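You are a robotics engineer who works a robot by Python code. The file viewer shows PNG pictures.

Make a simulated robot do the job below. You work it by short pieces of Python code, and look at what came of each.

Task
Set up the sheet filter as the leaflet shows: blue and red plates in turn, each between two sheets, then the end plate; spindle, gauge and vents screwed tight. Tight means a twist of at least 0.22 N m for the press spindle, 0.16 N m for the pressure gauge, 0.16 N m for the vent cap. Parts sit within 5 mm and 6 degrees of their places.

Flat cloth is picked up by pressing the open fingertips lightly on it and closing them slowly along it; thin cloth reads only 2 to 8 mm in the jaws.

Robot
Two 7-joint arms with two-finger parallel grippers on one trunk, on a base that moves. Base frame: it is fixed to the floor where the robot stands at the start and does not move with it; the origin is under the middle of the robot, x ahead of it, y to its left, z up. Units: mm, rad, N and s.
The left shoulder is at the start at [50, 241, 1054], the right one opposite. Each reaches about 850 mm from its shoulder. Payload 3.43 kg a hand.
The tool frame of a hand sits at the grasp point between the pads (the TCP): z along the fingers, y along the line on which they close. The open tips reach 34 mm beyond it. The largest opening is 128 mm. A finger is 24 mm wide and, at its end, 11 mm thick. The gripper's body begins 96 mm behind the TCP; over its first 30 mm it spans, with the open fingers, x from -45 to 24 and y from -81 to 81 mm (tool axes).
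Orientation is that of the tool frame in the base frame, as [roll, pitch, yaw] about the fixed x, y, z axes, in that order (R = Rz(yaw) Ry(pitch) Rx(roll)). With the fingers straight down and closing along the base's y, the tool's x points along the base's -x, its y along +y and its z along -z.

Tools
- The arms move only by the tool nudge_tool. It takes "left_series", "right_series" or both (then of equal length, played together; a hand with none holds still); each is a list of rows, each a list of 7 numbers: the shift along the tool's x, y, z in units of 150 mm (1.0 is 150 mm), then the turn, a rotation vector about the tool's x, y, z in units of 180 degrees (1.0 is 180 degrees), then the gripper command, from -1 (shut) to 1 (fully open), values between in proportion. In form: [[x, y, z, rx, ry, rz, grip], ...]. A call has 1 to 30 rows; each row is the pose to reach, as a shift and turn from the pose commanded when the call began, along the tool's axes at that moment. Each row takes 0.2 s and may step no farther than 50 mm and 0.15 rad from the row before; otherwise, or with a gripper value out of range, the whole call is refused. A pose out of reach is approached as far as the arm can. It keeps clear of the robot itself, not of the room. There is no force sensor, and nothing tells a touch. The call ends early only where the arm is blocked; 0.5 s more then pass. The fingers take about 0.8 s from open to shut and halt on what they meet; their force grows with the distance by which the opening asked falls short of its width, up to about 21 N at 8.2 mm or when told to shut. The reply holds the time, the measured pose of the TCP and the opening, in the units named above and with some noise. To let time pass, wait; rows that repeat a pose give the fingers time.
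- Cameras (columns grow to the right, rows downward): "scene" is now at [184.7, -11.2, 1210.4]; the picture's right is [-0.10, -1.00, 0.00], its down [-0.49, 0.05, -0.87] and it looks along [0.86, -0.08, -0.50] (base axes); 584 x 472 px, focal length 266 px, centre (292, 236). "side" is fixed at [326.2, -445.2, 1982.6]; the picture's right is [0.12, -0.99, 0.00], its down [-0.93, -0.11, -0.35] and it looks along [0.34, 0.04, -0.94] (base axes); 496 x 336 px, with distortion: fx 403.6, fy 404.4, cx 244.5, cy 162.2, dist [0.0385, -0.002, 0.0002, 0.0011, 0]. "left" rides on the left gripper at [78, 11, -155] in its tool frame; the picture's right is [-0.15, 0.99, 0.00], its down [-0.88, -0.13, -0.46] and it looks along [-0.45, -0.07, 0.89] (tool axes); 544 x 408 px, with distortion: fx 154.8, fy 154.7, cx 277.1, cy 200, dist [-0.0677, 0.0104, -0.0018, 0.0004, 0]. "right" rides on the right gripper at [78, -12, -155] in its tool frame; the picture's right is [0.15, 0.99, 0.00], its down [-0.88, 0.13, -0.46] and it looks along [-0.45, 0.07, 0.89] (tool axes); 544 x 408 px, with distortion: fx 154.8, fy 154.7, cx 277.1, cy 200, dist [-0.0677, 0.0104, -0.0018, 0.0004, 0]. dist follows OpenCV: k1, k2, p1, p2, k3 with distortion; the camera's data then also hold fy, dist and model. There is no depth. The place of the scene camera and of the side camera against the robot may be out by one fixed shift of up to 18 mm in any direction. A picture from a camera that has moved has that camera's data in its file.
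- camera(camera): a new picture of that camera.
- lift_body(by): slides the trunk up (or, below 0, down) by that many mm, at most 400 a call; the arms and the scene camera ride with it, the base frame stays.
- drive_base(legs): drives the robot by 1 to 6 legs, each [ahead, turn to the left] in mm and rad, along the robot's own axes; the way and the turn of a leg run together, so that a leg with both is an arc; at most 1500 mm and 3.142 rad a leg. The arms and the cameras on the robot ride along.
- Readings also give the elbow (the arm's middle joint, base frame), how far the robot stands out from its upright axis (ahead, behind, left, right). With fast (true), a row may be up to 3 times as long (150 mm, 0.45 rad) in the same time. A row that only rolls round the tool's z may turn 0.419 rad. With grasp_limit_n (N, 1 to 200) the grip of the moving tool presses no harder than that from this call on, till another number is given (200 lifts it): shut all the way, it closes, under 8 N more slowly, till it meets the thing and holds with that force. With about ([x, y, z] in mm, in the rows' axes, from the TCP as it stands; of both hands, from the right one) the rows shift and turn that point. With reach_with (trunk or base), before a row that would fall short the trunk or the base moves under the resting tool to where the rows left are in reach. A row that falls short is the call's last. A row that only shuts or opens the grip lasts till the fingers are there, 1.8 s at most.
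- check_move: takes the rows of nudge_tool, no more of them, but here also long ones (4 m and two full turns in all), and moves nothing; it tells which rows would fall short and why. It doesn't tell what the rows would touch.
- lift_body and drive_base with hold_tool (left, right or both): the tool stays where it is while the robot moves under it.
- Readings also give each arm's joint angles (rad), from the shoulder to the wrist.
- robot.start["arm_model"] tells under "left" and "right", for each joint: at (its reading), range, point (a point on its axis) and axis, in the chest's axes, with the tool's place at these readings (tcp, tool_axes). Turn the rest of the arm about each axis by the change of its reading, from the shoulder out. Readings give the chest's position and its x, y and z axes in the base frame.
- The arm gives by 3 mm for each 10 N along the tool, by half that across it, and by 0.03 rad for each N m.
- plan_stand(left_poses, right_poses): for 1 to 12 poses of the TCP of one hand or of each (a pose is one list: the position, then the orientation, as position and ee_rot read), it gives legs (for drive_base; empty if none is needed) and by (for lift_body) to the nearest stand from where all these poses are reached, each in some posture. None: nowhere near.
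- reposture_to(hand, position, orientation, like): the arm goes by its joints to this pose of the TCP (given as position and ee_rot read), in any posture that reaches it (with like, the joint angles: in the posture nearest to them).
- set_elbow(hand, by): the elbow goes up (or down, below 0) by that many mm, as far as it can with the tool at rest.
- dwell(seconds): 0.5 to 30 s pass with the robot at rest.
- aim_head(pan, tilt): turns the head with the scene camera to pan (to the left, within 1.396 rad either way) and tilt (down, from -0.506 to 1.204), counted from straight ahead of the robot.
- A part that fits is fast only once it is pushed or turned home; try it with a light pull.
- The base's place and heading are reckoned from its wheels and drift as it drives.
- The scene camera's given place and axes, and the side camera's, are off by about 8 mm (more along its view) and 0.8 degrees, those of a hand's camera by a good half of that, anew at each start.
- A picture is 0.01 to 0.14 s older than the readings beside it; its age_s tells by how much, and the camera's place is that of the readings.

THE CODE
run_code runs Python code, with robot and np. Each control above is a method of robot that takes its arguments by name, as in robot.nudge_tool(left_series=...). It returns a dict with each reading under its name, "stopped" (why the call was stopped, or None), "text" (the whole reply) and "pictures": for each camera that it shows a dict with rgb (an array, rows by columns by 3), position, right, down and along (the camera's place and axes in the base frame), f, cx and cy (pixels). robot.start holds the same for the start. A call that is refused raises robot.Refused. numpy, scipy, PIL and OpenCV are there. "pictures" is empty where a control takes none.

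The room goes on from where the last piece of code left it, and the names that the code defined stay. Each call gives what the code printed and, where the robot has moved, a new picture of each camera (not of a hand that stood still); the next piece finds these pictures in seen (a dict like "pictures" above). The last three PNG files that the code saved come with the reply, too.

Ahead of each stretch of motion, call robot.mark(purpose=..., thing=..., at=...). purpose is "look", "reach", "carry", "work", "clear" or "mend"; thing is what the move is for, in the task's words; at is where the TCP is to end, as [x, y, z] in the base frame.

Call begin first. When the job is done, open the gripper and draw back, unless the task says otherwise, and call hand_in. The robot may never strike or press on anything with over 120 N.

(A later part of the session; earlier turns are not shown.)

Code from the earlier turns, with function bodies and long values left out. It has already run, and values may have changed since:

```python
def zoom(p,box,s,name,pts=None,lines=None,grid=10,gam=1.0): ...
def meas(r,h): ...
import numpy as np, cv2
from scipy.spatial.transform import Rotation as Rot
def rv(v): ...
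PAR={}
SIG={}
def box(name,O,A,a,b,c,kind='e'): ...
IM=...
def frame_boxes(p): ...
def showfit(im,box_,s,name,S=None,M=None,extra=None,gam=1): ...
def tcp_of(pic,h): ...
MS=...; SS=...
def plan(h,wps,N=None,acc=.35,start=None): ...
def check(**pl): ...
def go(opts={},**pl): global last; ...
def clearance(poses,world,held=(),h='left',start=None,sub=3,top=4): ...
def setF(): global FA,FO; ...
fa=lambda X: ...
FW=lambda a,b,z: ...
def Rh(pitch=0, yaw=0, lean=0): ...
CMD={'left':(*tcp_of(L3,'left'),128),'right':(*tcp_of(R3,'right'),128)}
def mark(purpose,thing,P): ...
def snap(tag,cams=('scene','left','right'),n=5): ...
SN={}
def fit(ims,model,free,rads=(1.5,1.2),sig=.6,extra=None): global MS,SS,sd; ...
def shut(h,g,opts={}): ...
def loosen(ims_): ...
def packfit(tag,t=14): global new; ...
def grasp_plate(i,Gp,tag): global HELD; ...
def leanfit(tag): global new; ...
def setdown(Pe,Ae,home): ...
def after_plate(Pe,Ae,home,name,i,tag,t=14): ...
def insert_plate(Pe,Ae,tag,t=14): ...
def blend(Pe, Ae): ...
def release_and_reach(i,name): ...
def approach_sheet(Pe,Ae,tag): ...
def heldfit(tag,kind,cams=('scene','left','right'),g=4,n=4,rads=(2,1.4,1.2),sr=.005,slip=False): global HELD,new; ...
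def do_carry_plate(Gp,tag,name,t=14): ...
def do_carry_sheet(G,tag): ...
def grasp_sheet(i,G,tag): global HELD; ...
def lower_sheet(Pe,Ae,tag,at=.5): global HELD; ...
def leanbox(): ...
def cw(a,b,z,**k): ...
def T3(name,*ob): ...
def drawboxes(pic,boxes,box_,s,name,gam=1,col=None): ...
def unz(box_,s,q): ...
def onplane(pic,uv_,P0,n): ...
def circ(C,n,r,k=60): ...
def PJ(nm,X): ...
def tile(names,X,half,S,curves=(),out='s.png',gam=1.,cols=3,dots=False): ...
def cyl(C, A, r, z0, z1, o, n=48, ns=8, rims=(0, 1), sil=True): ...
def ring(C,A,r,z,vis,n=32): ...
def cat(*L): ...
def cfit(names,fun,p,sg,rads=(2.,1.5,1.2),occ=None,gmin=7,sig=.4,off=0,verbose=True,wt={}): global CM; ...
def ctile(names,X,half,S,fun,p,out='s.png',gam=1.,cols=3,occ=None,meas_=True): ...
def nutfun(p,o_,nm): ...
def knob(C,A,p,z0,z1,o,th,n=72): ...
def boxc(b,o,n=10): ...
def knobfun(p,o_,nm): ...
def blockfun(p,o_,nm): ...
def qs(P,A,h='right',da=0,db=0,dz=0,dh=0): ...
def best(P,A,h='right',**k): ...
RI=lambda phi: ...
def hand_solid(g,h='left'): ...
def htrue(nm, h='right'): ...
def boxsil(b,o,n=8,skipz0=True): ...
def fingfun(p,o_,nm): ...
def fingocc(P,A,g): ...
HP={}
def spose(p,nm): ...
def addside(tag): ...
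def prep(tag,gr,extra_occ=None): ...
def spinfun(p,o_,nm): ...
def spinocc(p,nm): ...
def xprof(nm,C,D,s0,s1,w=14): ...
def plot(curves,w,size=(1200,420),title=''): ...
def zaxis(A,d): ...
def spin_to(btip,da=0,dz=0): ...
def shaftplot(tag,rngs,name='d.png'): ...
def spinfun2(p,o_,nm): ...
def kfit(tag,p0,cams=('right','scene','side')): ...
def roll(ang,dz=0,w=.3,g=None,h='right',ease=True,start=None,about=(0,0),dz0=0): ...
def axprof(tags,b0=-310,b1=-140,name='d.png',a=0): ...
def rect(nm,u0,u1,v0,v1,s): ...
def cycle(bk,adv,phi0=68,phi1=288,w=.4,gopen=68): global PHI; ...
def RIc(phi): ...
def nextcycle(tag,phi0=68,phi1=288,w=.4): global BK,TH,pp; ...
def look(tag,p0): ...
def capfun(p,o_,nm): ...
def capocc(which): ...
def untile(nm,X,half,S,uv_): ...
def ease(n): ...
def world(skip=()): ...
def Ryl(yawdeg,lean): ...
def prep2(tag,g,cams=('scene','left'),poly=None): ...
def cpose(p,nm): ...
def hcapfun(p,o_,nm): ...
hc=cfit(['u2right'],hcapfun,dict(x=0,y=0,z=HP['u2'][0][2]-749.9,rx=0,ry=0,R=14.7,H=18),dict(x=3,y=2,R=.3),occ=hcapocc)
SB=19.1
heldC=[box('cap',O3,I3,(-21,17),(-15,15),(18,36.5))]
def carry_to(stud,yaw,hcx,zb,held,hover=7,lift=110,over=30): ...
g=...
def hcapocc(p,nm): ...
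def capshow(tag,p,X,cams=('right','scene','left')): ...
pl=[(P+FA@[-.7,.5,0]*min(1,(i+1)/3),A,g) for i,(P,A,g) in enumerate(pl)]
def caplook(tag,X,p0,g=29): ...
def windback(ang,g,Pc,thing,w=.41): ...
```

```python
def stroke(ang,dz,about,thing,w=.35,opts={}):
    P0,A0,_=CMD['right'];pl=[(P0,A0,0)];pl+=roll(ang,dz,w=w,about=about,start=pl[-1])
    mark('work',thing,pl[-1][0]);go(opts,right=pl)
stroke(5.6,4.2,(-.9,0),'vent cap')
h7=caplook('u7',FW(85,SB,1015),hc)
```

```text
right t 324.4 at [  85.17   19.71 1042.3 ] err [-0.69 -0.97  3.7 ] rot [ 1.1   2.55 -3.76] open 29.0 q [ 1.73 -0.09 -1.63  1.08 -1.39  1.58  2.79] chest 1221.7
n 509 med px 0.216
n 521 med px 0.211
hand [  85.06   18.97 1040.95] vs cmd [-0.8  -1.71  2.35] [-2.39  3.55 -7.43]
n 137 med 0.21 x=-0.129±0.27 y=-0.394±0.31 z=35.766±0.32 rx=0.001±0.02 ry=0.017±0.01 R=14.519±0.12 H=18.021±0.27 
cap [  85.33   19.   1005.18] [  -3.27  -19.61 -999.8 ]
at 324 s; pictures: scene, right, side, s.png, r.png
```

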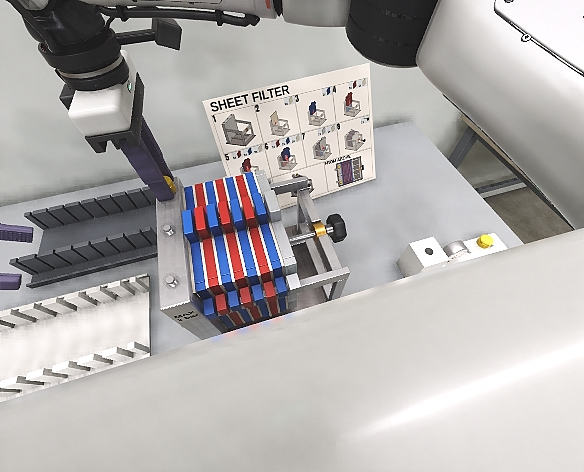

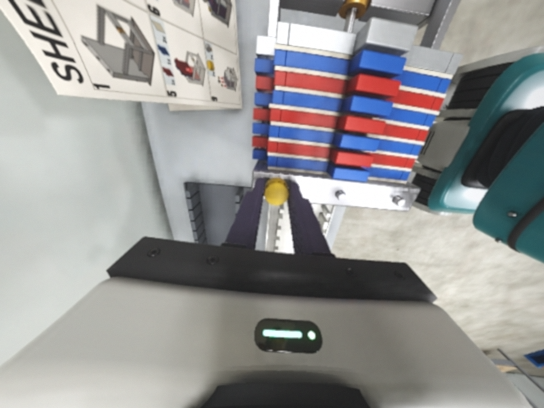

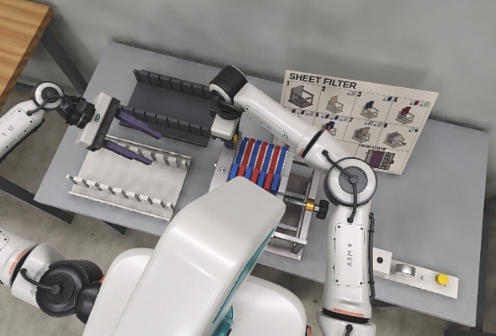

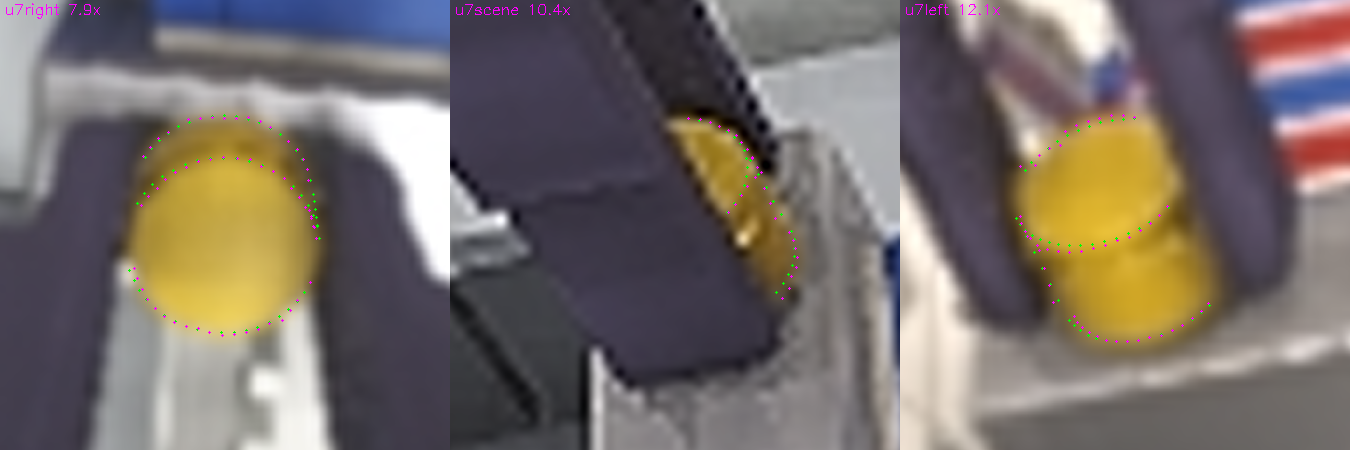

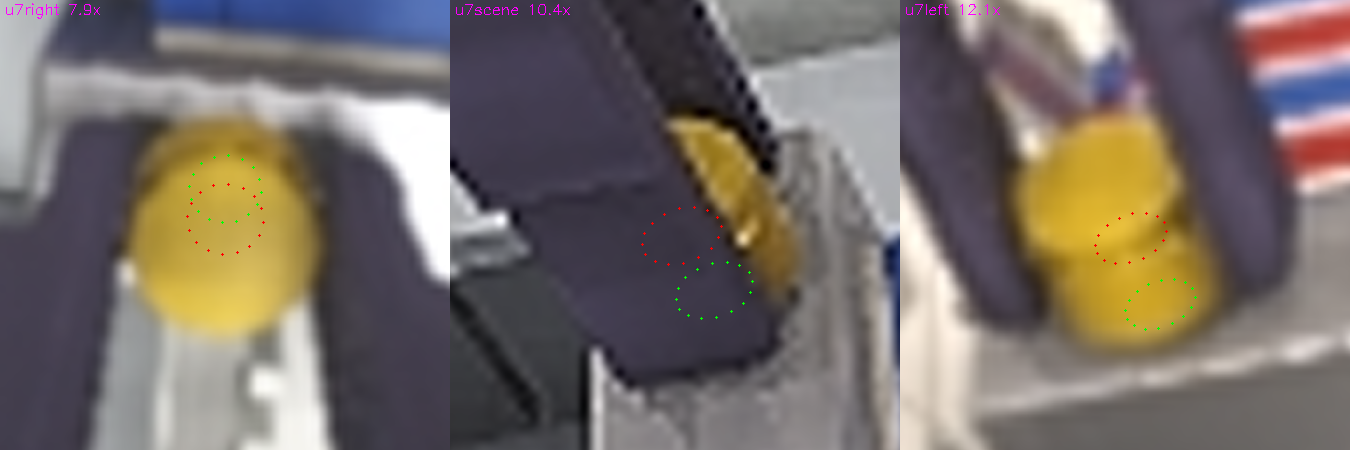

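```python
CZ=1005.2;HIST=[]
def lag(tag):
    P,A=tcp_of(SN[tag]['pics']['right'],'right');Pc,Ac,_=SN[tag]['cmd']['right'];Am=meas(SN[tag]['r'],'right')[1]
    return [round(float((Rot.from_matrix(x@Ac.T).as_rotvec()@FA)[2]*1e3),1) for x in(A,Am,HP[tag][1])]
for t_ in('u3','u4','u5','u6','u7'): print(t_,lag(t_))
def capcycle(tag,ab,a_,ang=5.6,dz=1.5):
    global CZ
    P0,A0,_=CMD['right'];Pc=FW(ab[0],ab[1],CZ+36.4);pl=[(P0,A0,42)];rr=roll(-ang,0,w=.41,start=pl[-1],ease=False)
    pl+=[(P0+(Pc-P0)*(i+1)/len(rr),A,g) for i,(P,A,_) in enumerate(rr)];pl.append((pl[-1][0],pl[-1][1],0))
    pl+=roll(ang,dz,w=.41,start=pl[-1],ease=False)
    mark('work','vent cap',pl[-1][0]);go(right=pl)
    p=caplook(tag,FW(a_,SB,1012),hc);z=fa(cpose(p,tag)[0])[2];print(tag,'sank',round(CZ-z,2),'lag',lag(tag));d=CZ-z;CZ=z;HIST.append((tag,z,lag(tag)));return d
for tag in('u8','u9'):
    d=capcycle(tag,(85.8,20.8),85)
    if d<.8: break
```

```text
u3 [-2.7, -0.6, -1.0]
u4 [-3.0, -2.6, -8.1]
u5 [1.4, 3.2, -1.4]
u6 [1.6, 1.4, -2.7]
u7 [-4.7, -3.8, -7.4]
right t 331.0 at [  85.29   20.24 1037.8 ] err [-0.51 -0.56 -2.3 ] rot [0.13 3.59 1.24] open 29.0 q [ 1.74 -0.09 -1.64  1.09 -1.38  1.57  2.78] chest 1221.9
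n 522 med px 0.197
n 529 med px 0.204
hand [  85.65   19.5  1037.56] vs cmd [-0.15 -1.3  -2.54] [-2.    5.17 -0.75]
n 137 med 0.21 x=0.690±0.27 y=0.063±0.32 z=32.483±0.32 rx=0.004±0.02 ry=0.014±0.01 R=14.479±0.12 H=18.063±0.27 
cap [  85.39   18.75 1005.08] [  -1.76  -16.3  -999.87]
u8 sank 0.12 lag [1.5, 1.2, -0.8]
at 331 s; pictures: scene, right, side, s.png, r.png
```

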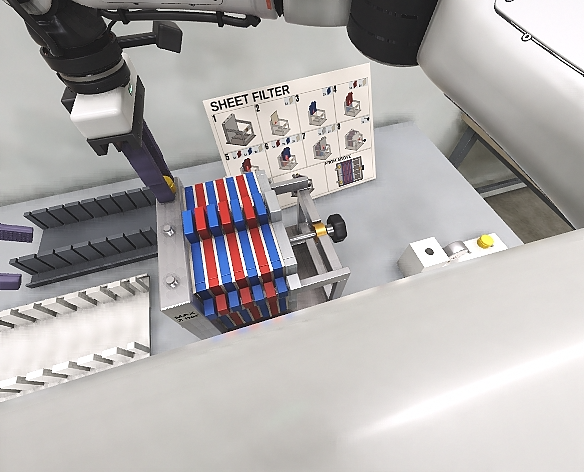

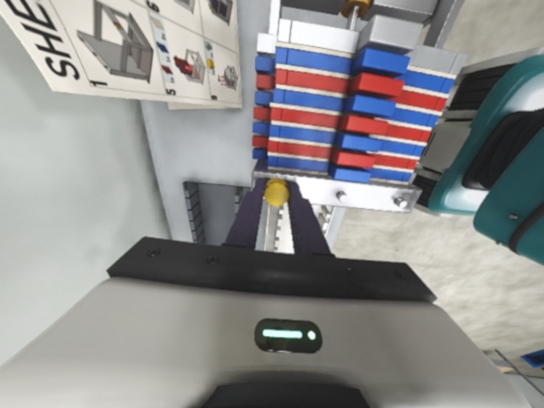

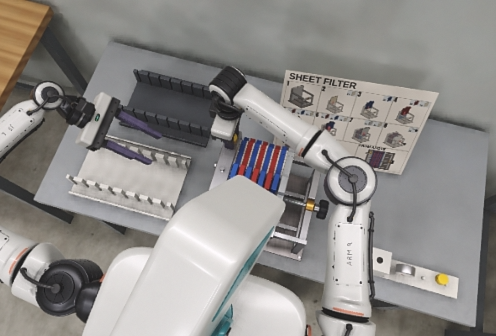

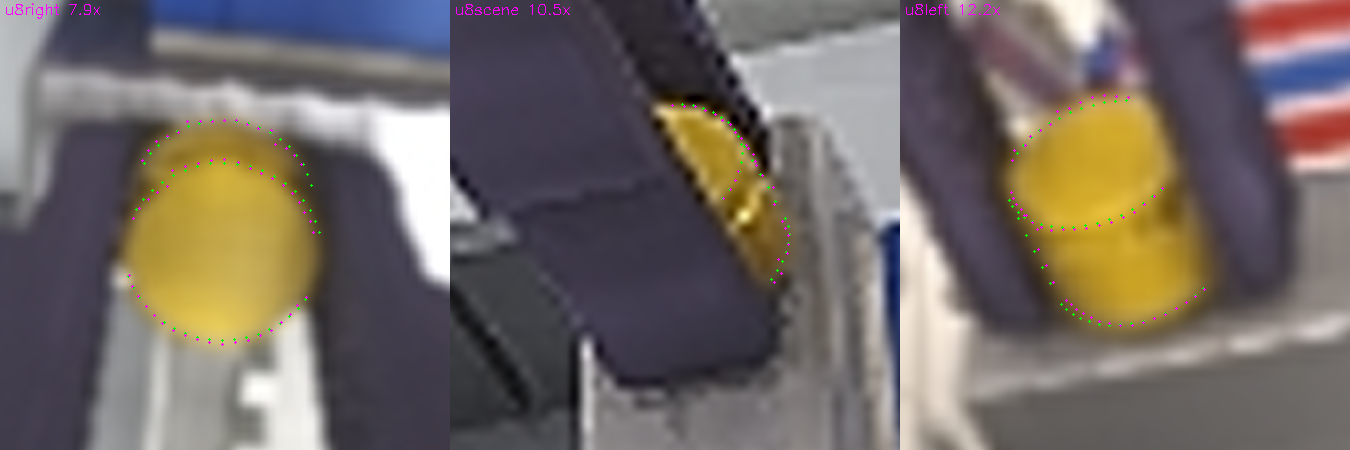

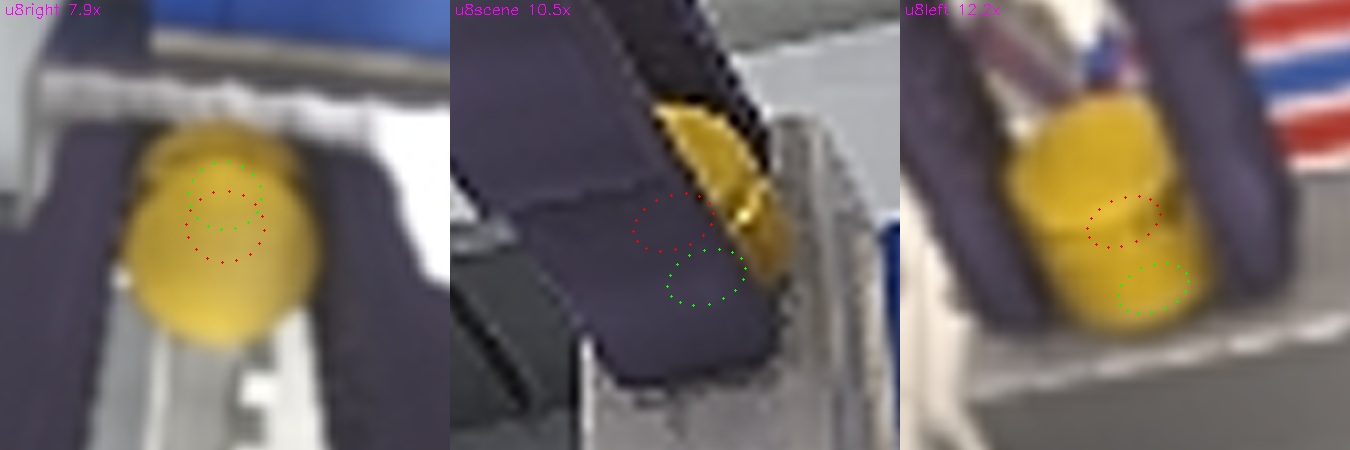

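```python
_w5=world
EXTRA=[box('capfar',FO,FA,(72,98),(6,32),(1000,1023.5))]
GONE=['cap1']
def world(skip=()): return [b for b in _w5(skip)+EXTRA if b['name'] not in skip and b['name'] not in GONE]
def leave_to(Pg,y0,y1,g,hover,gopen=44,rise=45,zt=1085):
    P0,A0,_=CMD['right'];Y=lambda f:Rh(0,y0+(y1-y0)*f,0)
    assert Rot.from_matrix(A0.T@Y(0)).magnitude()<.03
    p1=[(P0,A0,gopen)]
    a0=fa(P0)[0]
    wps=[dict(P=P0+[0,0,rise*.6],A=A0,v=25),dict(P=np.r_[P0[:2],zt+12],A=Y(.04),r=25),dict(P=FW(a0*.4-20,-290,zt+5),A=Y(.45),r=140,g=g),dict(P=Pg+[0,0,hover+130],A=Y(.9),r=80),dict(P=Pg+[0,0,hover+25],A=Y(1)),dict(P=Pg+[0,0,hover],A=Y(1),v=25)]
    return p1,plan('right',wps,start=p1[0])
PC2=FW(-70.1,-648.9,787);YC2=-2.1
p1,pl=leave_to(PC2+FA@[-2,2.5,0],.85-5.6,YC2,46,27)
c=clearance(pl,world(),h='right',top=5,start=p1[0]);print(len(pl),c)
t_=check(right=pl[1::2]+[pl[-1]]);print(t_);assert 'every row' in t_
mark('clear','vent cap',p1[0][0]);go(right=p1)
mark('reach','vent cap',PC2);go(right=pl)
o=snap('v1',('scene','left','right','side'),5)
prep2('v1',46)
Pt,At=HP['v1'];oc=fingocc(Pt,At,46)
q1=cfit(['v1right'],capfun,dict(a=-70.1,b=-648.9,z=768.2,rx=0,ry=0,R=14.6,H=18.1),dict(a=3,b=3,R=.5),occ=oc,rads=(3,2,1.5,1.2))
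ctile(['v1right','v1scene'],FW(-70,-649,765),45,600,capfun,q1,cols=2,occ=oc)
Pf=Pt+At@[.7,-.4,0];print((FW(q1['a'],q1['b'],q1['z'])-Pf)@FA)
qf=cfit(['v1scene','v1left'],capfun,dict(a=85.3,b=19,z=1023.2,rx=0,ry=0,R=14.55,H=18.1),dict(a=3,b=3,z=2,R=.2,H=.2))
ctile(['v1scene','v1left'],FW(85,19,1012),35,500,capfun,qf,cols=2,out='r.png')
```

```text
23 [(('tip', 'capfar'), 7.9, 0), (('tip', 'head'), 8.7, 0), (('tip', 'cap2'), 10.0, 22), (('tip', 'stud'), 14.0, 0), (('finger', 'capfar'), 23.7, 0)]
every row is in reach
right t 332.2 at [  86.45   19.92 1040.3 ] err [ 0.65 -0.88  0.2 ] rot [-1.94  1.67 -2.76] open 43.7 q [ 1.74 -0.09 -1.64  1.08 -1.38  1.58  2.78] chest 1222.0
right t 337.1 at [ -72.87 -648.04  812.4 ] err [-0.77 -1.64 -1.6 ] rot [ 0.3   0.51 -0.76] open 46.3 q [ 1.21  1.54 -1.77  1.48 -1.52  1.01 -1.12] chest 1219.4
n 442 med px 0.209
n 440 med px 0.203
hand [ -71.05 -648.07  812.19] vs cmd [ 1.05 -1.67 -1.81] [-2.5  -3.32 -1.74]
n 56 med 0.14 a=-69.473±0.23 b=-648.574±0.27 R=14.641±0.16 
[  1.57  -1.31 -43.99]
n 125 med 0.14 a=84.851±0.29 b=19.064±0.23 z=1023.479±0.27 R=14.610±0.13 H=18.167±0.19
at 337 s; pictures: scene, right, side, s.png, r.png
```

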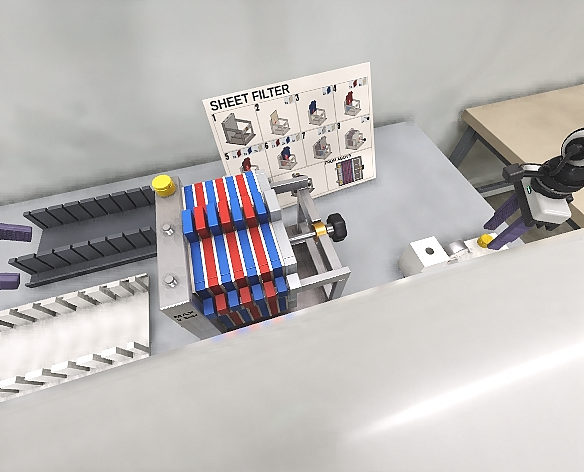

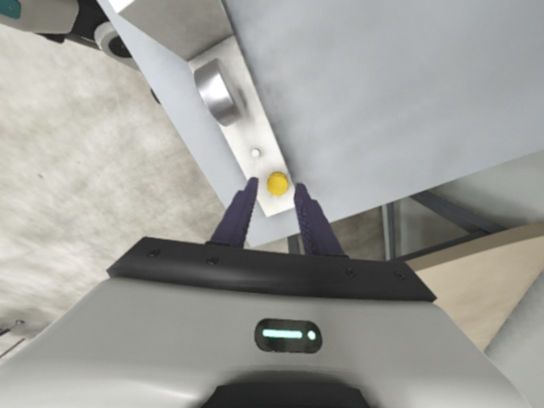

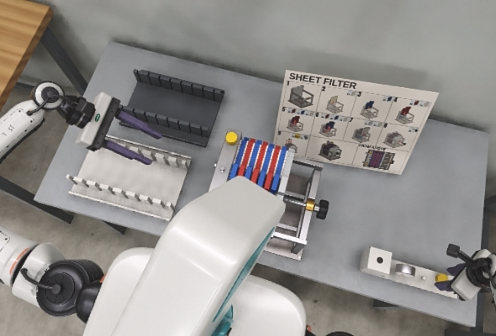

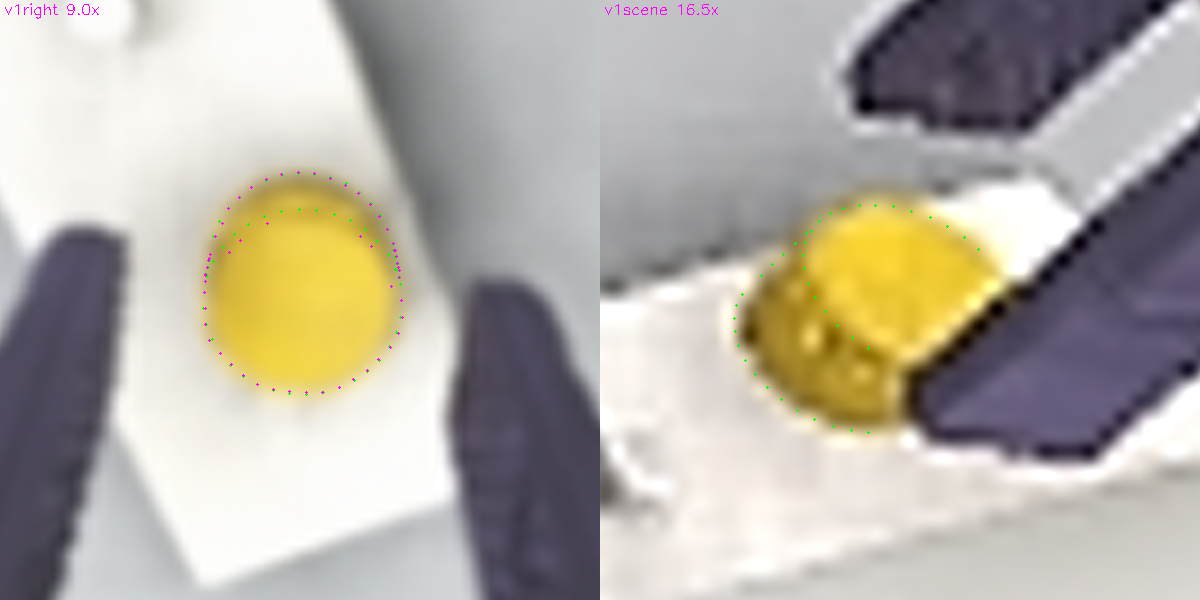

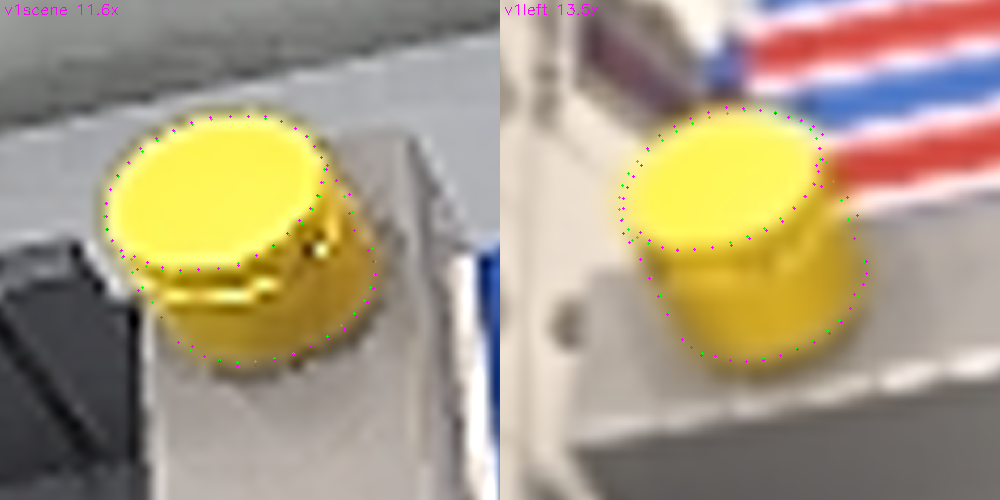

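```python
P1=CMD['right'][0]+FA@[1.1,-1.0,-25.3];A1=rv(FA@[.002,.002,0])@CMD['right'][1]
mark('reach','vent cap',P1)
go(right=plan('right',[dict(P=P1,A=A1,v=16)]))
shut('right',0)
o=snap('v2',('scene','left','right'),5)
prep2('v2',29)
hc2=cfit(['v2right'],hcapfun,dict(x=0,y=0,z=HP['v2'][0][2]-750.1,rx=0,ry=0,R=14.6,H=18.1),dict(x=3,y=2,R=.3),occ=hcapocc)
ctile(['v2right','v2scene'],cpose(hc2,'v2')[0],40,600,hcapfun,hc2,cols=2,occ=hcapocc);print(hc2)
GONE.append('cap2')
plK,P1,A1=carry_to('near',1.42,(hc2['x'],hc2['y']),hc2['z'],heldC)
print(len(plK),clearance(plK,world(),heldC,h='right',top=6))
for P,A,g in plK[::4]+[plK[-1]]: print(fa(P).round(),best(P,A)[:62])
print(check(right=plK[1::2]+[plK[-1]]+[(P1-[0,0,10],A1@rv([0,0,x]),0) for x in(0,1,2,3,4,5,5.5,5.7)]))
```

```text
right t 338.2 at [ -70.65 -649.81  788.6 ] err [ 0.35 -2.41 -0.1 ] rot [-0.69  0.24  0.24] open 46.3 q [ 1.23  1.48 -1.87  1.4  -1.48  0.94 -1.14] chest 1222.9
right t 339.4 at [ -70.37 -649.66  789.  ] err [ 0.63 -2.26  0.3 ] rot [-0.69  0.24  0.24] open 28.3 q [ 1.23  1.48 -1.87  1.4  -1.48  0.94 -1.14] chest 1222.8
n 447 med px 0.195
n 442 med px 0.202
hand [ -69.12 -650.61  788.03] vs cmd [ 1.88 -3.21 -0.67] [-2.48 -2.32 -1.76]
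n 50 med 0.17 x=0.771±0.24 y=-0.161±0.29 R=14.547±0.16 
{'x': np.float64(0.7714282110656477), 'y': np.float64(-0.16101523096948434), 'z': np.float64(37.925589231908475), 'rx': 0, 'ry': 0, 'R': np.float64(14.547274585371436), 'H': 18.1}
29 [(('cap', 'strip'), 2.9, 0), (('tip', 'strip'), 5.4, 0), (('cap', 'stud'), 8.0, 28), (('tip', 'stud'), 10.5, 28), (('cap', 'table'), 13.9, 0), (('tip', 'table'), 16.4, 0)]
[ -71. -647.  797.] m 0.99 sw 116 q [ 0.96  1.51 -1.56  1.44 -1.52  0.98 -1.13] #.
[ -69. -621.  933.] m 0.44 sw 84 q [-0.68  1.36  0.67  1.71 -1.73  1.57 -1.4 ] ...
[ -62. -508.  998.] m 0.33 sw 84 q [-0.59  1.49  0.67  2.03 -1.6   1.68 -1.56] ...
[ -55. -386. 1055.] m 0.32 sw 92 q [ 2.18  1.33 -1.99  2.19 -1.36  1.63 -1.7 ] ...
[ -58. -266. 1085.] m 0.30 sw 92 q [ 1.9   0.97 -1.57  2.21 -1.26  1.68 -1.84] ...
[ -68. -148. 1092.] m 0.40 sw 100 q [ 1.94  0.56 -1.58  2.11 -1.21  1.57 -2.12] ..
[ -80.  -29. 1095.] m 0.56 sw 112 q [ 2.05  0.16 -1.66  1.86 -1.12  1.44 -2.57] ..
[ -85.   20. 1058.] m 0.40 sw 100 q [ 1.81  0.   -1.55  1.76 -1.33  1.54 -2.8 ] ..
[ -85.   20. 1058.] m 0.40 sw 100 q [ 1.81  0.   -1.55  1.76 -1.33  1.54 -2.8 ] ..
every row is in reach
at 339 s; pictures: scene, right, side, s.png
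```

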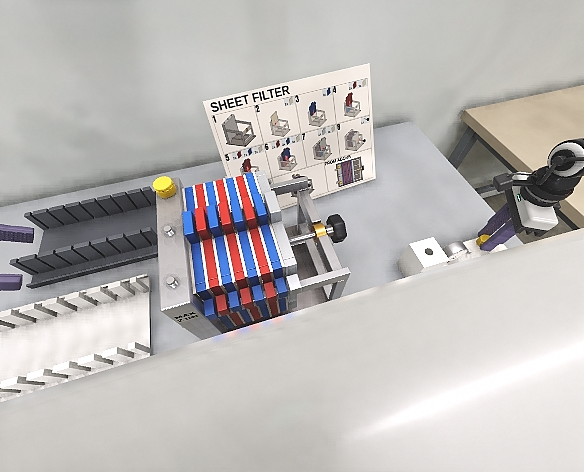

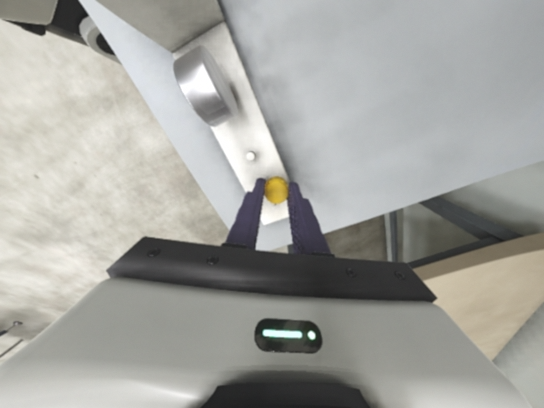

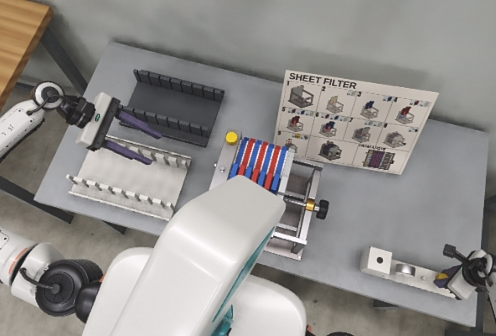

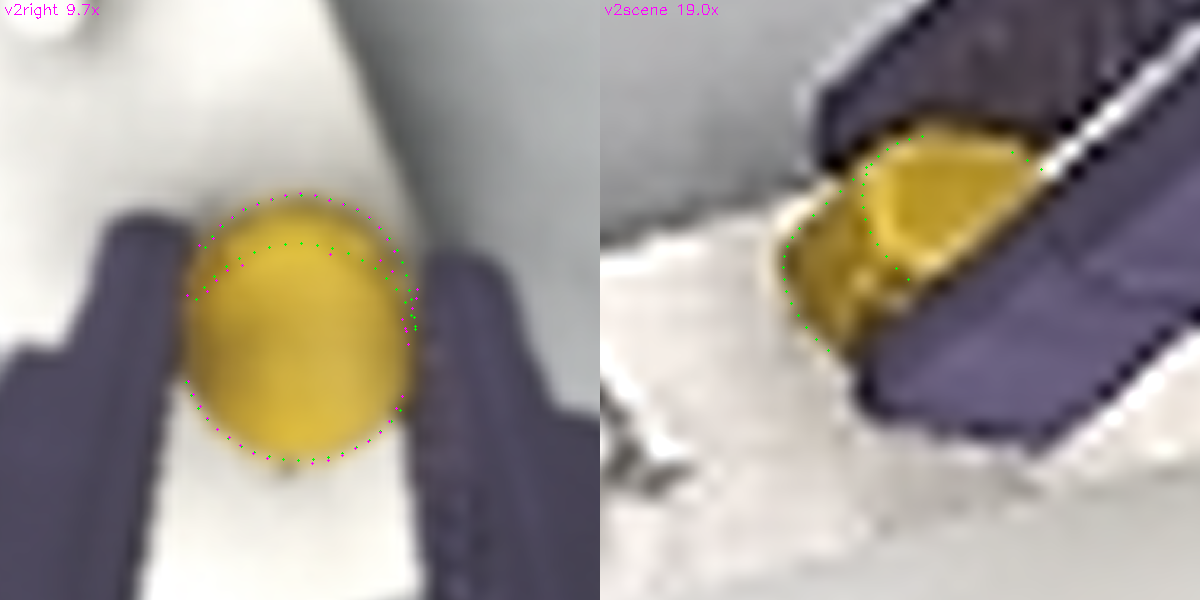

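```python
mark('carry','vent cap',P1-[0,0,9])
go(right=plK)
h3=caplook('v3',FW(-85,SB,1020),hc2)
```

```text
right t 345.7 at [ -84.67   19.68 1058.4 ] err [ 0.37 -0.21  0.77] rot [ 3.87 -1.19  0.42] open 28.3 q [ 1.67 -0.   -1.43  1.76 -1.44  1.69 -2.78] chest 1221.5
n 451 med px 0.19
n 436 med px 0.197
hand [ -86.21   21.13 1059.64] vs cmd [-1.16  1.25  2.02] [ 4.32  0.05 -1.99]
n 139 med 0.29 x=0.956±0.26 y=-0.405±0.30 z=39.556±0.30 rx=-0.006±0.02 ry=0.000±0.01 R=14.552±0.12 H=18.021±0.26 
cap [ -85.96   20.3  1020.08] [  -6.43    4.97 -999.97]
at 346 s; pictures: scene, right, side, s.png, r.png
```

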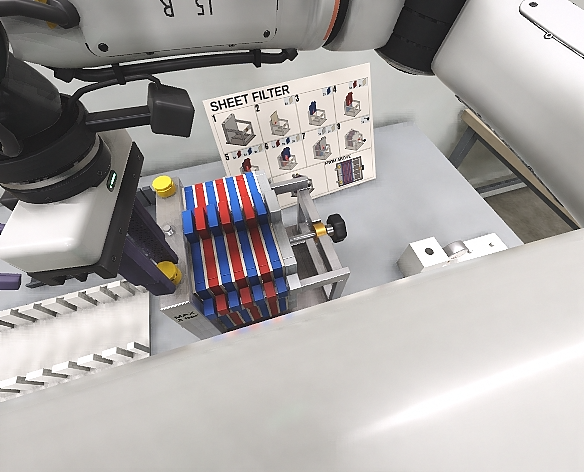

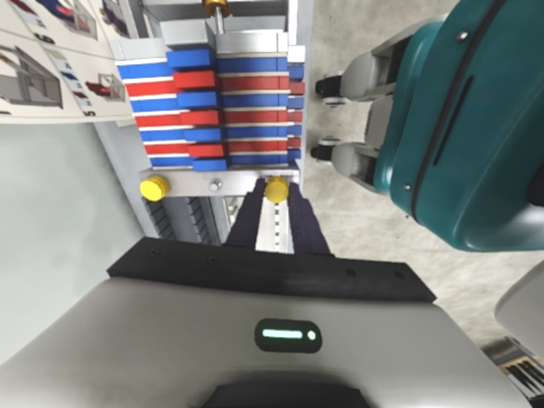

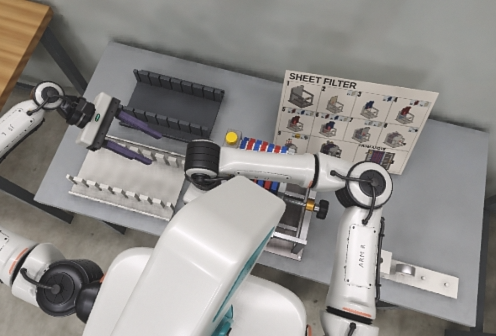

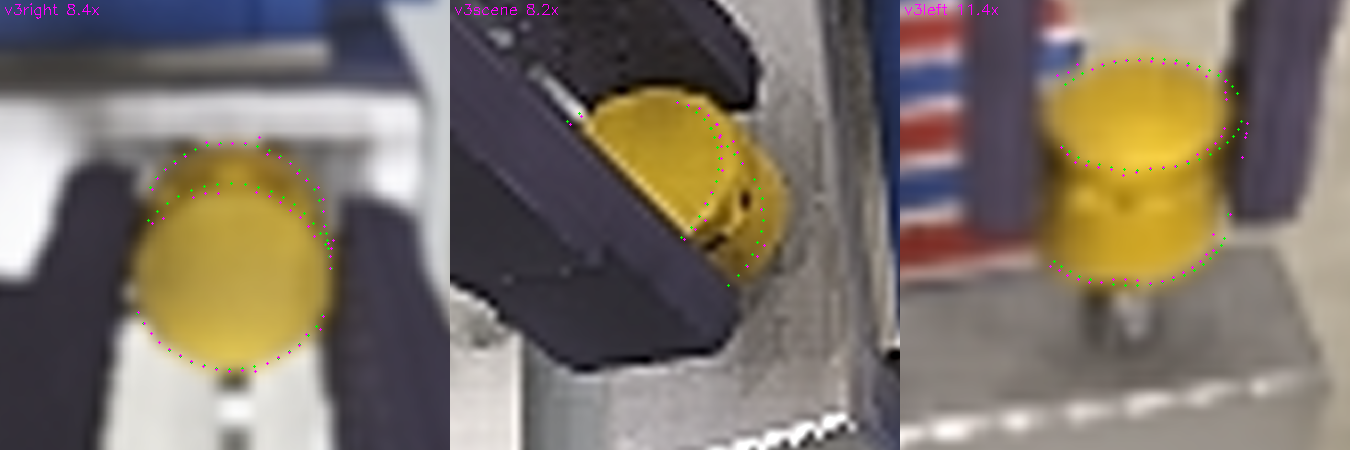

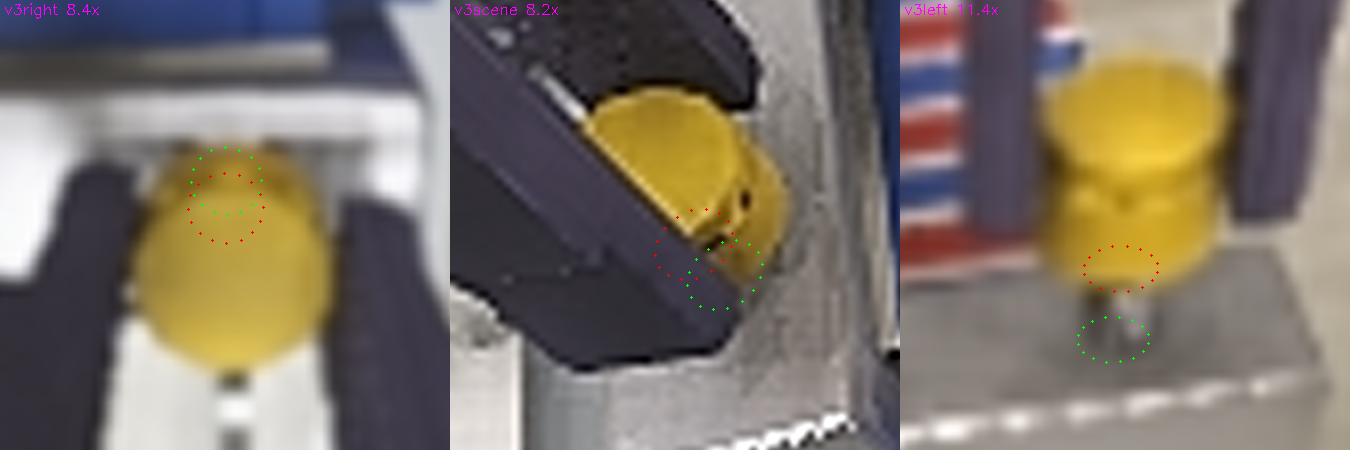

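```python
print({k:round(PAR[k],4) for k in PAR if k.startswith('v3')})
for tg in('v1','v2','v3','u8'): print(tg,fa(np.array(SN[tg]['pics']['scene']['position'])),np.array(SN[tg]['pics']['scene']['along']))
showfit(IM['v3scene'],(130,160,360,340),5,'s.png',SS[0],MS[0],gam=.8)
showfit(IM['v3left'],(200,60,350,170),7,'r.png',SS[1],MS[1],gam=.8)
showfit(IM['v3right'],(120,130,330,220),5,'d.png',SS[2],MS[2],gam=.8)
```

```text
{'v3scene_t0': np.float64(0.1383), 'v3scene_r0': np.float64(-0.0001), 'v3scene_t1': np.float64(-0.1798), 'v3scene_r1': np.float64(-0.0), 'v3scene_t2': np.float64(0.0988), 'v3scene_r2': np.float64(0.0), 'v3left_t0': np.float64(0.1165), 'v3left_r0': np.float64(0.0025), 'v3left_t1': np.float64(0.2936), 'v3left_r1': np.float64(-0.0007), 'v3left_t2': np.float64(-0.7923), 'v3left_r2': np.float64(0.0006), 'v3right_t0': np.float64(0.1352), 'v3right_r0': np.float64(0.0004), 'v3right_t1': np.float64(0.7566), 'v3right_r1': np.float64(0.0006), 'v3right_t2': np.float64(0.7994), 'v3right_r2': np.float64(0.0003)}
v1 [-249.97  -82.67 1327.2 ] [ 0.48 -0.24 -0.84]
v2 [-249.97  -82.67 1330.5 ] [ 0.48 -0.24 -0.84]
v3 [-249.97  -82.67 1328.9 ] [ 0.48 -0.24 -0.84]
u8 [-249.73  -82.23 1329.  ] [ 0.48 -0.24 -0.84]
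at 346 s; pictures: s.png, r.png, d.png
```

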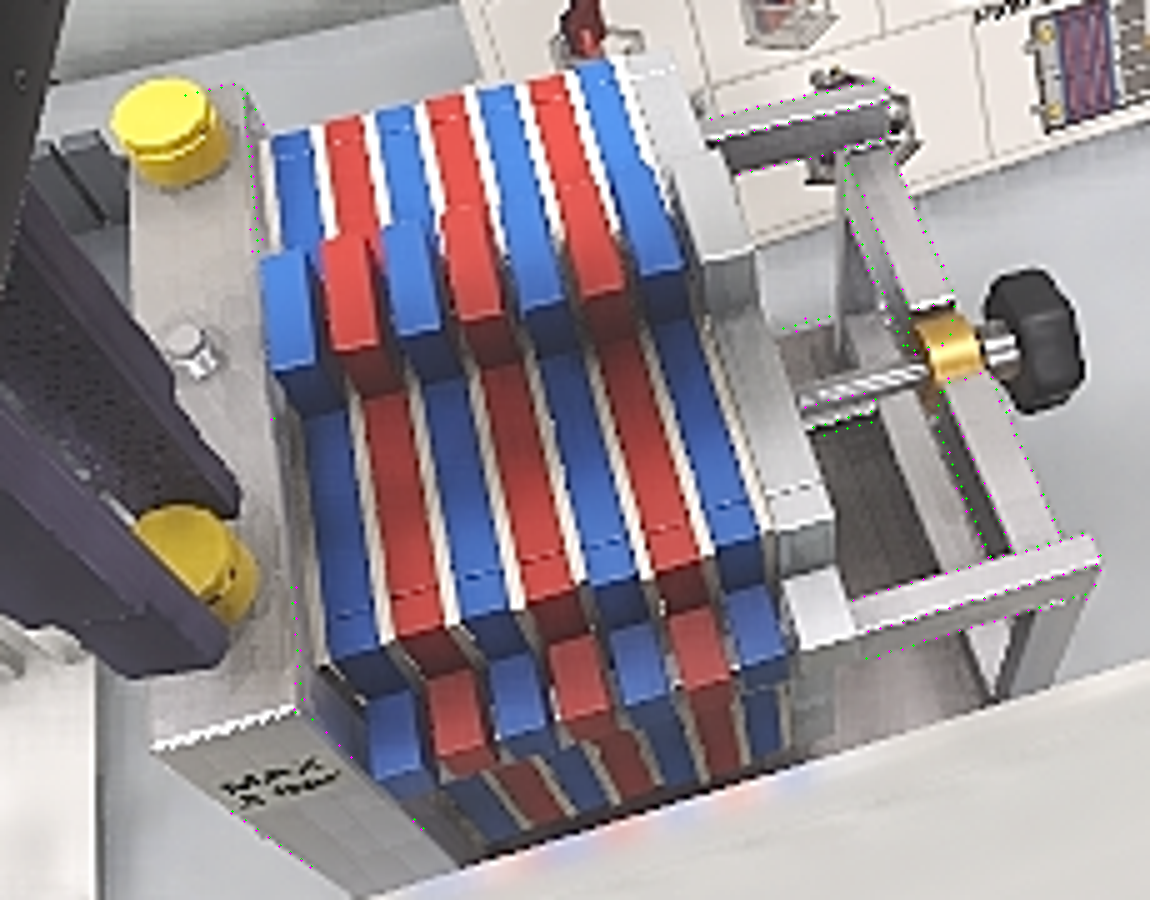

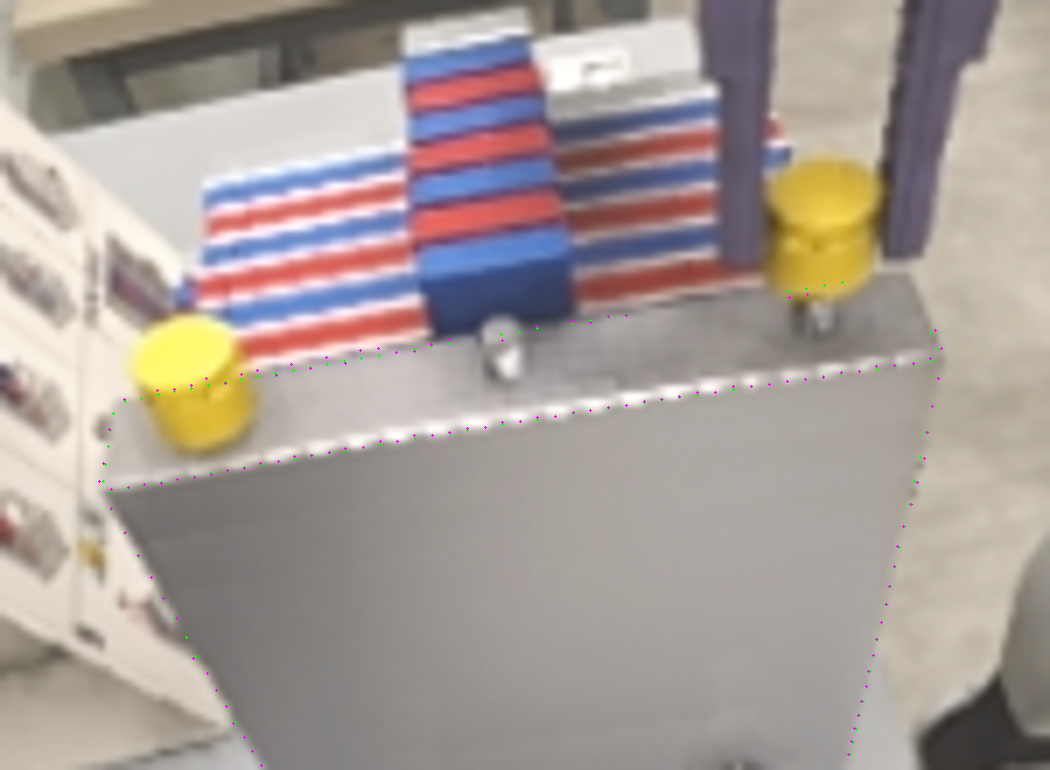

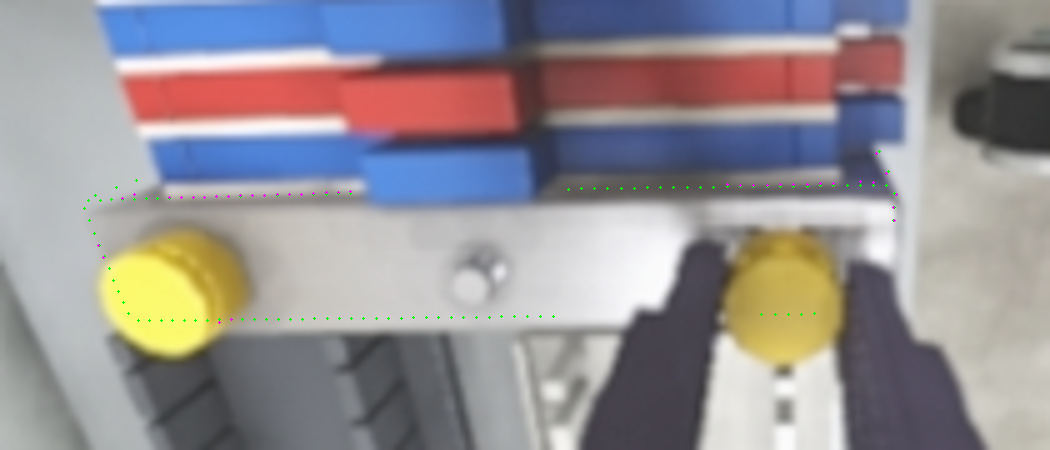

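```python
def headfun(p,o_,nm):
    return boxc(box('h',FO,FA,(-PAR['hw'],PAR['hw']),(0,PAR['hT']),(1000.0,1000.1)),o_,30)
def regright(tag):
    im=IM[tag+'right'];fr=loosen([im])
    for i in range(3): SIG[f"{im['name']}_t{i}"]=3.
    def m_(p,im_): return [b for b in frame_boxes(p) if b['name']=='head']+[dict(b,kind='o') for b in EXTRA]+[box('t',FO,FA,(-24,24),(-150,-3),(900,1018),kind='o')]
    fit([im],m_,fr,rads=(4.5,3,2,1.3));HP[tag]=htrue(tag+'right')
    P,A=HP[tag];print('hand',fa(P),'vs cmd',(P-SN[tag]['cmd']['right'][0])@FA,Rot.from_matrix(A@SN[tag]['cmd']['right'][1].T).as_rotvec()@FA*1e3)
for k in PAR:
    if k.startswith('v3right'): PAR[k]=0.
PAR['v3right_t1']=-3.
regright('v3');showfit(IM['v3right'],(120,130,330,220),5,'d.png',SS[0],MS[0],gam=.8)
oc=fingocc(HP['v3'][0],HP['v3'][1],29)
qv=cfit(['v3scene','v3left'],capfun,dict(a=-85.3,b=17.3,z=1038.5,rx=0,ry=0,R=14.55,H=18.1),dict(a=3,b=3,z=3,R=.1,H=.1),occ=oc,rads=(2.5,2,1.5,1.2))
qv2=cfit(['v3scene','v3left','v3right'],capfun,qv,dict(a=3,b=3,z=3,R=.1,H=.1),occ=oc,rads=(2.5,2,1.5,1.2))
ctile(['v3right','v3scene','v3left'],FW(-85,19,1022),35,450,capfun,qv2,cols=3,occ=oc)
print((FW(qv2['a'],qv2['b'],qv2['z']-18.1)-HP['v3'][0])@HP['v3'][1])
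for a_ in(0,85):
    cfit(['v3right'],capfun,dict(a=a_,b=19.1,z=1013 if a_==0 else 1023.4,rx=0,ry=0,R=5.5 if a_==0 else 14.6,H=12 if a_==0 else 18.1),dict(a=3,b=3))
```

```text
n 95 med px 0.288
n 91 med px 0.267
n 89 med px 0.234
n 85 med px 0.224
hand [ -85.86   17.89 1057.87] vs cmd [-0.82 -2.    0.24] [ 3.29  0.83 -2.14]
n 59 med 0.19 a=-84.953±0.44 b=17.774±0.29 z=1036.791±0.30 R=14.558±0.10 H=18.108±0.10 
n 94 med 0.18 a=-85.320±0.31 b=17.223±0.20 z=1036.429±0.25 R=14.538±0.09 H=18.108±0.10 
[ 0.7  -0.69 39.54]
n 51 med 0.38 a=0.093±0.33 b=19.160±0.37 
n 59 med 0.18 a=83.811±0.29 b=19.463±0.24
at 346 s; pictures: d.png, s.png
```

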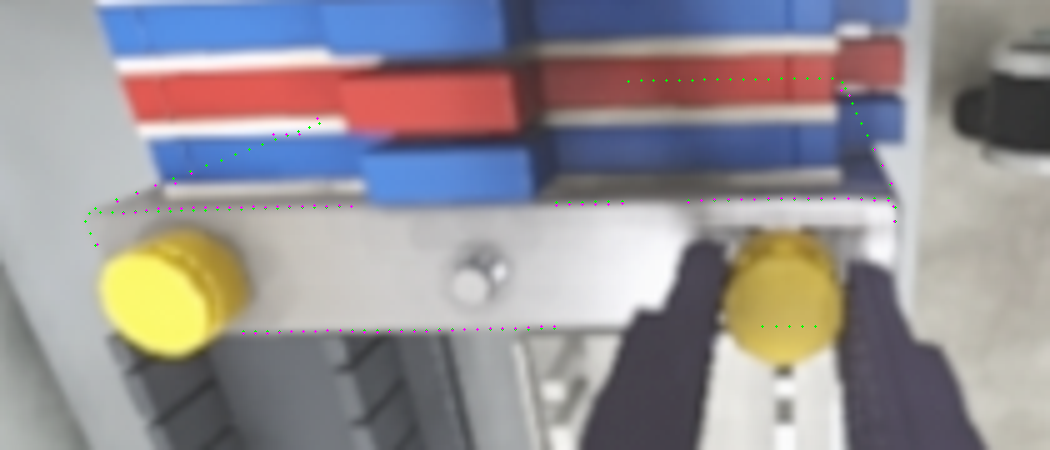

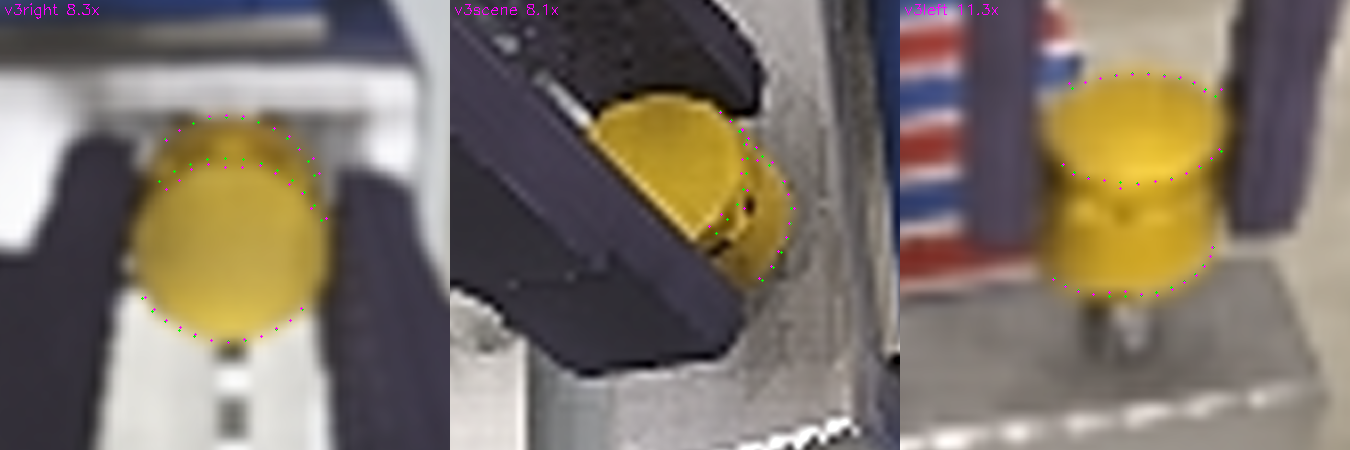

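```python
P0,A0,_=CMD['right'];d=FA@[0.1,1.8,0]
mark('carry','vent cap',P0+d-[0,0,10])
go(right=[(P0+d-[0,0,1.5],A0,0),(P0+d-[0,0,6],A0,0),(P0+d-[0,0,10],A0,0)])
def caplook2(tag,a_,zb,g=29,db=-2.):
    o=snap(tag,('scene','left','right'),5);prep2(tag,g)
    Pc=SN[tag]['cmd']['right'][0];e=(Pc+FA@[-.6,db,0]-HP[tag][0]);PAR[tag+'right_t0'],PAR[tag+'right_t1']=e[:2]
    regright(tag);oc=fingocc(*HP[tag],g)
    q=cfit([tag+'scene',tag+'left',tag+'right'],capfun,dict(a=a_,b=19,z=zb+18.1,rx=0,ry=0,R=14.55,H=18.1),dict(a=3,b=3,z=3,R=.1,H=.1),occ=oc,rads=(2.5,2,1.5,1.2))
    ctile([tag+'right',tag+'scene',tag+'left'],FW(a_,19,1015),35,450,capfun,q,cols=3,occ=oc)
    print('bottom',q['z']-18.1,'in tool',(FW(q['a'],q['b'],q['z']-18.1)-HP[tag][0])@HP[tag][1],'lag',lag(tag));return q
q4=caplook2('v4',-85,1010.5)
```

```text
right t 346.6 at [ -85.23   19.38 1047.8 ] err [-0.29 -2.3   0.17] rot [ 3.56 -3.17 -1.58] open 28.3 q [ 1.66 -0.01 -1.45  1.76 -1.46  1.67 -2.77] chest 1221.6
n 348 med px 0.181
n 346 med px 0.193
hand [ -86.57   20.25 1048.16] vs cmd [-1.63 -1.44  0.54] [ 2.04  0.66 -4.28]
n 100 med px 0.423
n 89 med px 0.359
n 86 med px 0.286
n 83 med px 0.267
hand [ -85.97   19.44 1047.8 ] vs cmd [-1.02 -2.24  0.18] [ 1.64  0.63 -4.42]
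n 92 med 0.18 a=-85.547±0.30 b=18.944±0.19 z=1026.041±0.28 R=14.540±0.09 H=18.099±0.10 
bottom 1007.9409948194217 in tool [ 0.49 -0.53 39.86] lag [-4.3, -1.6, -4.4]
at 347 s; pictures: scene, right, side, s.png
```

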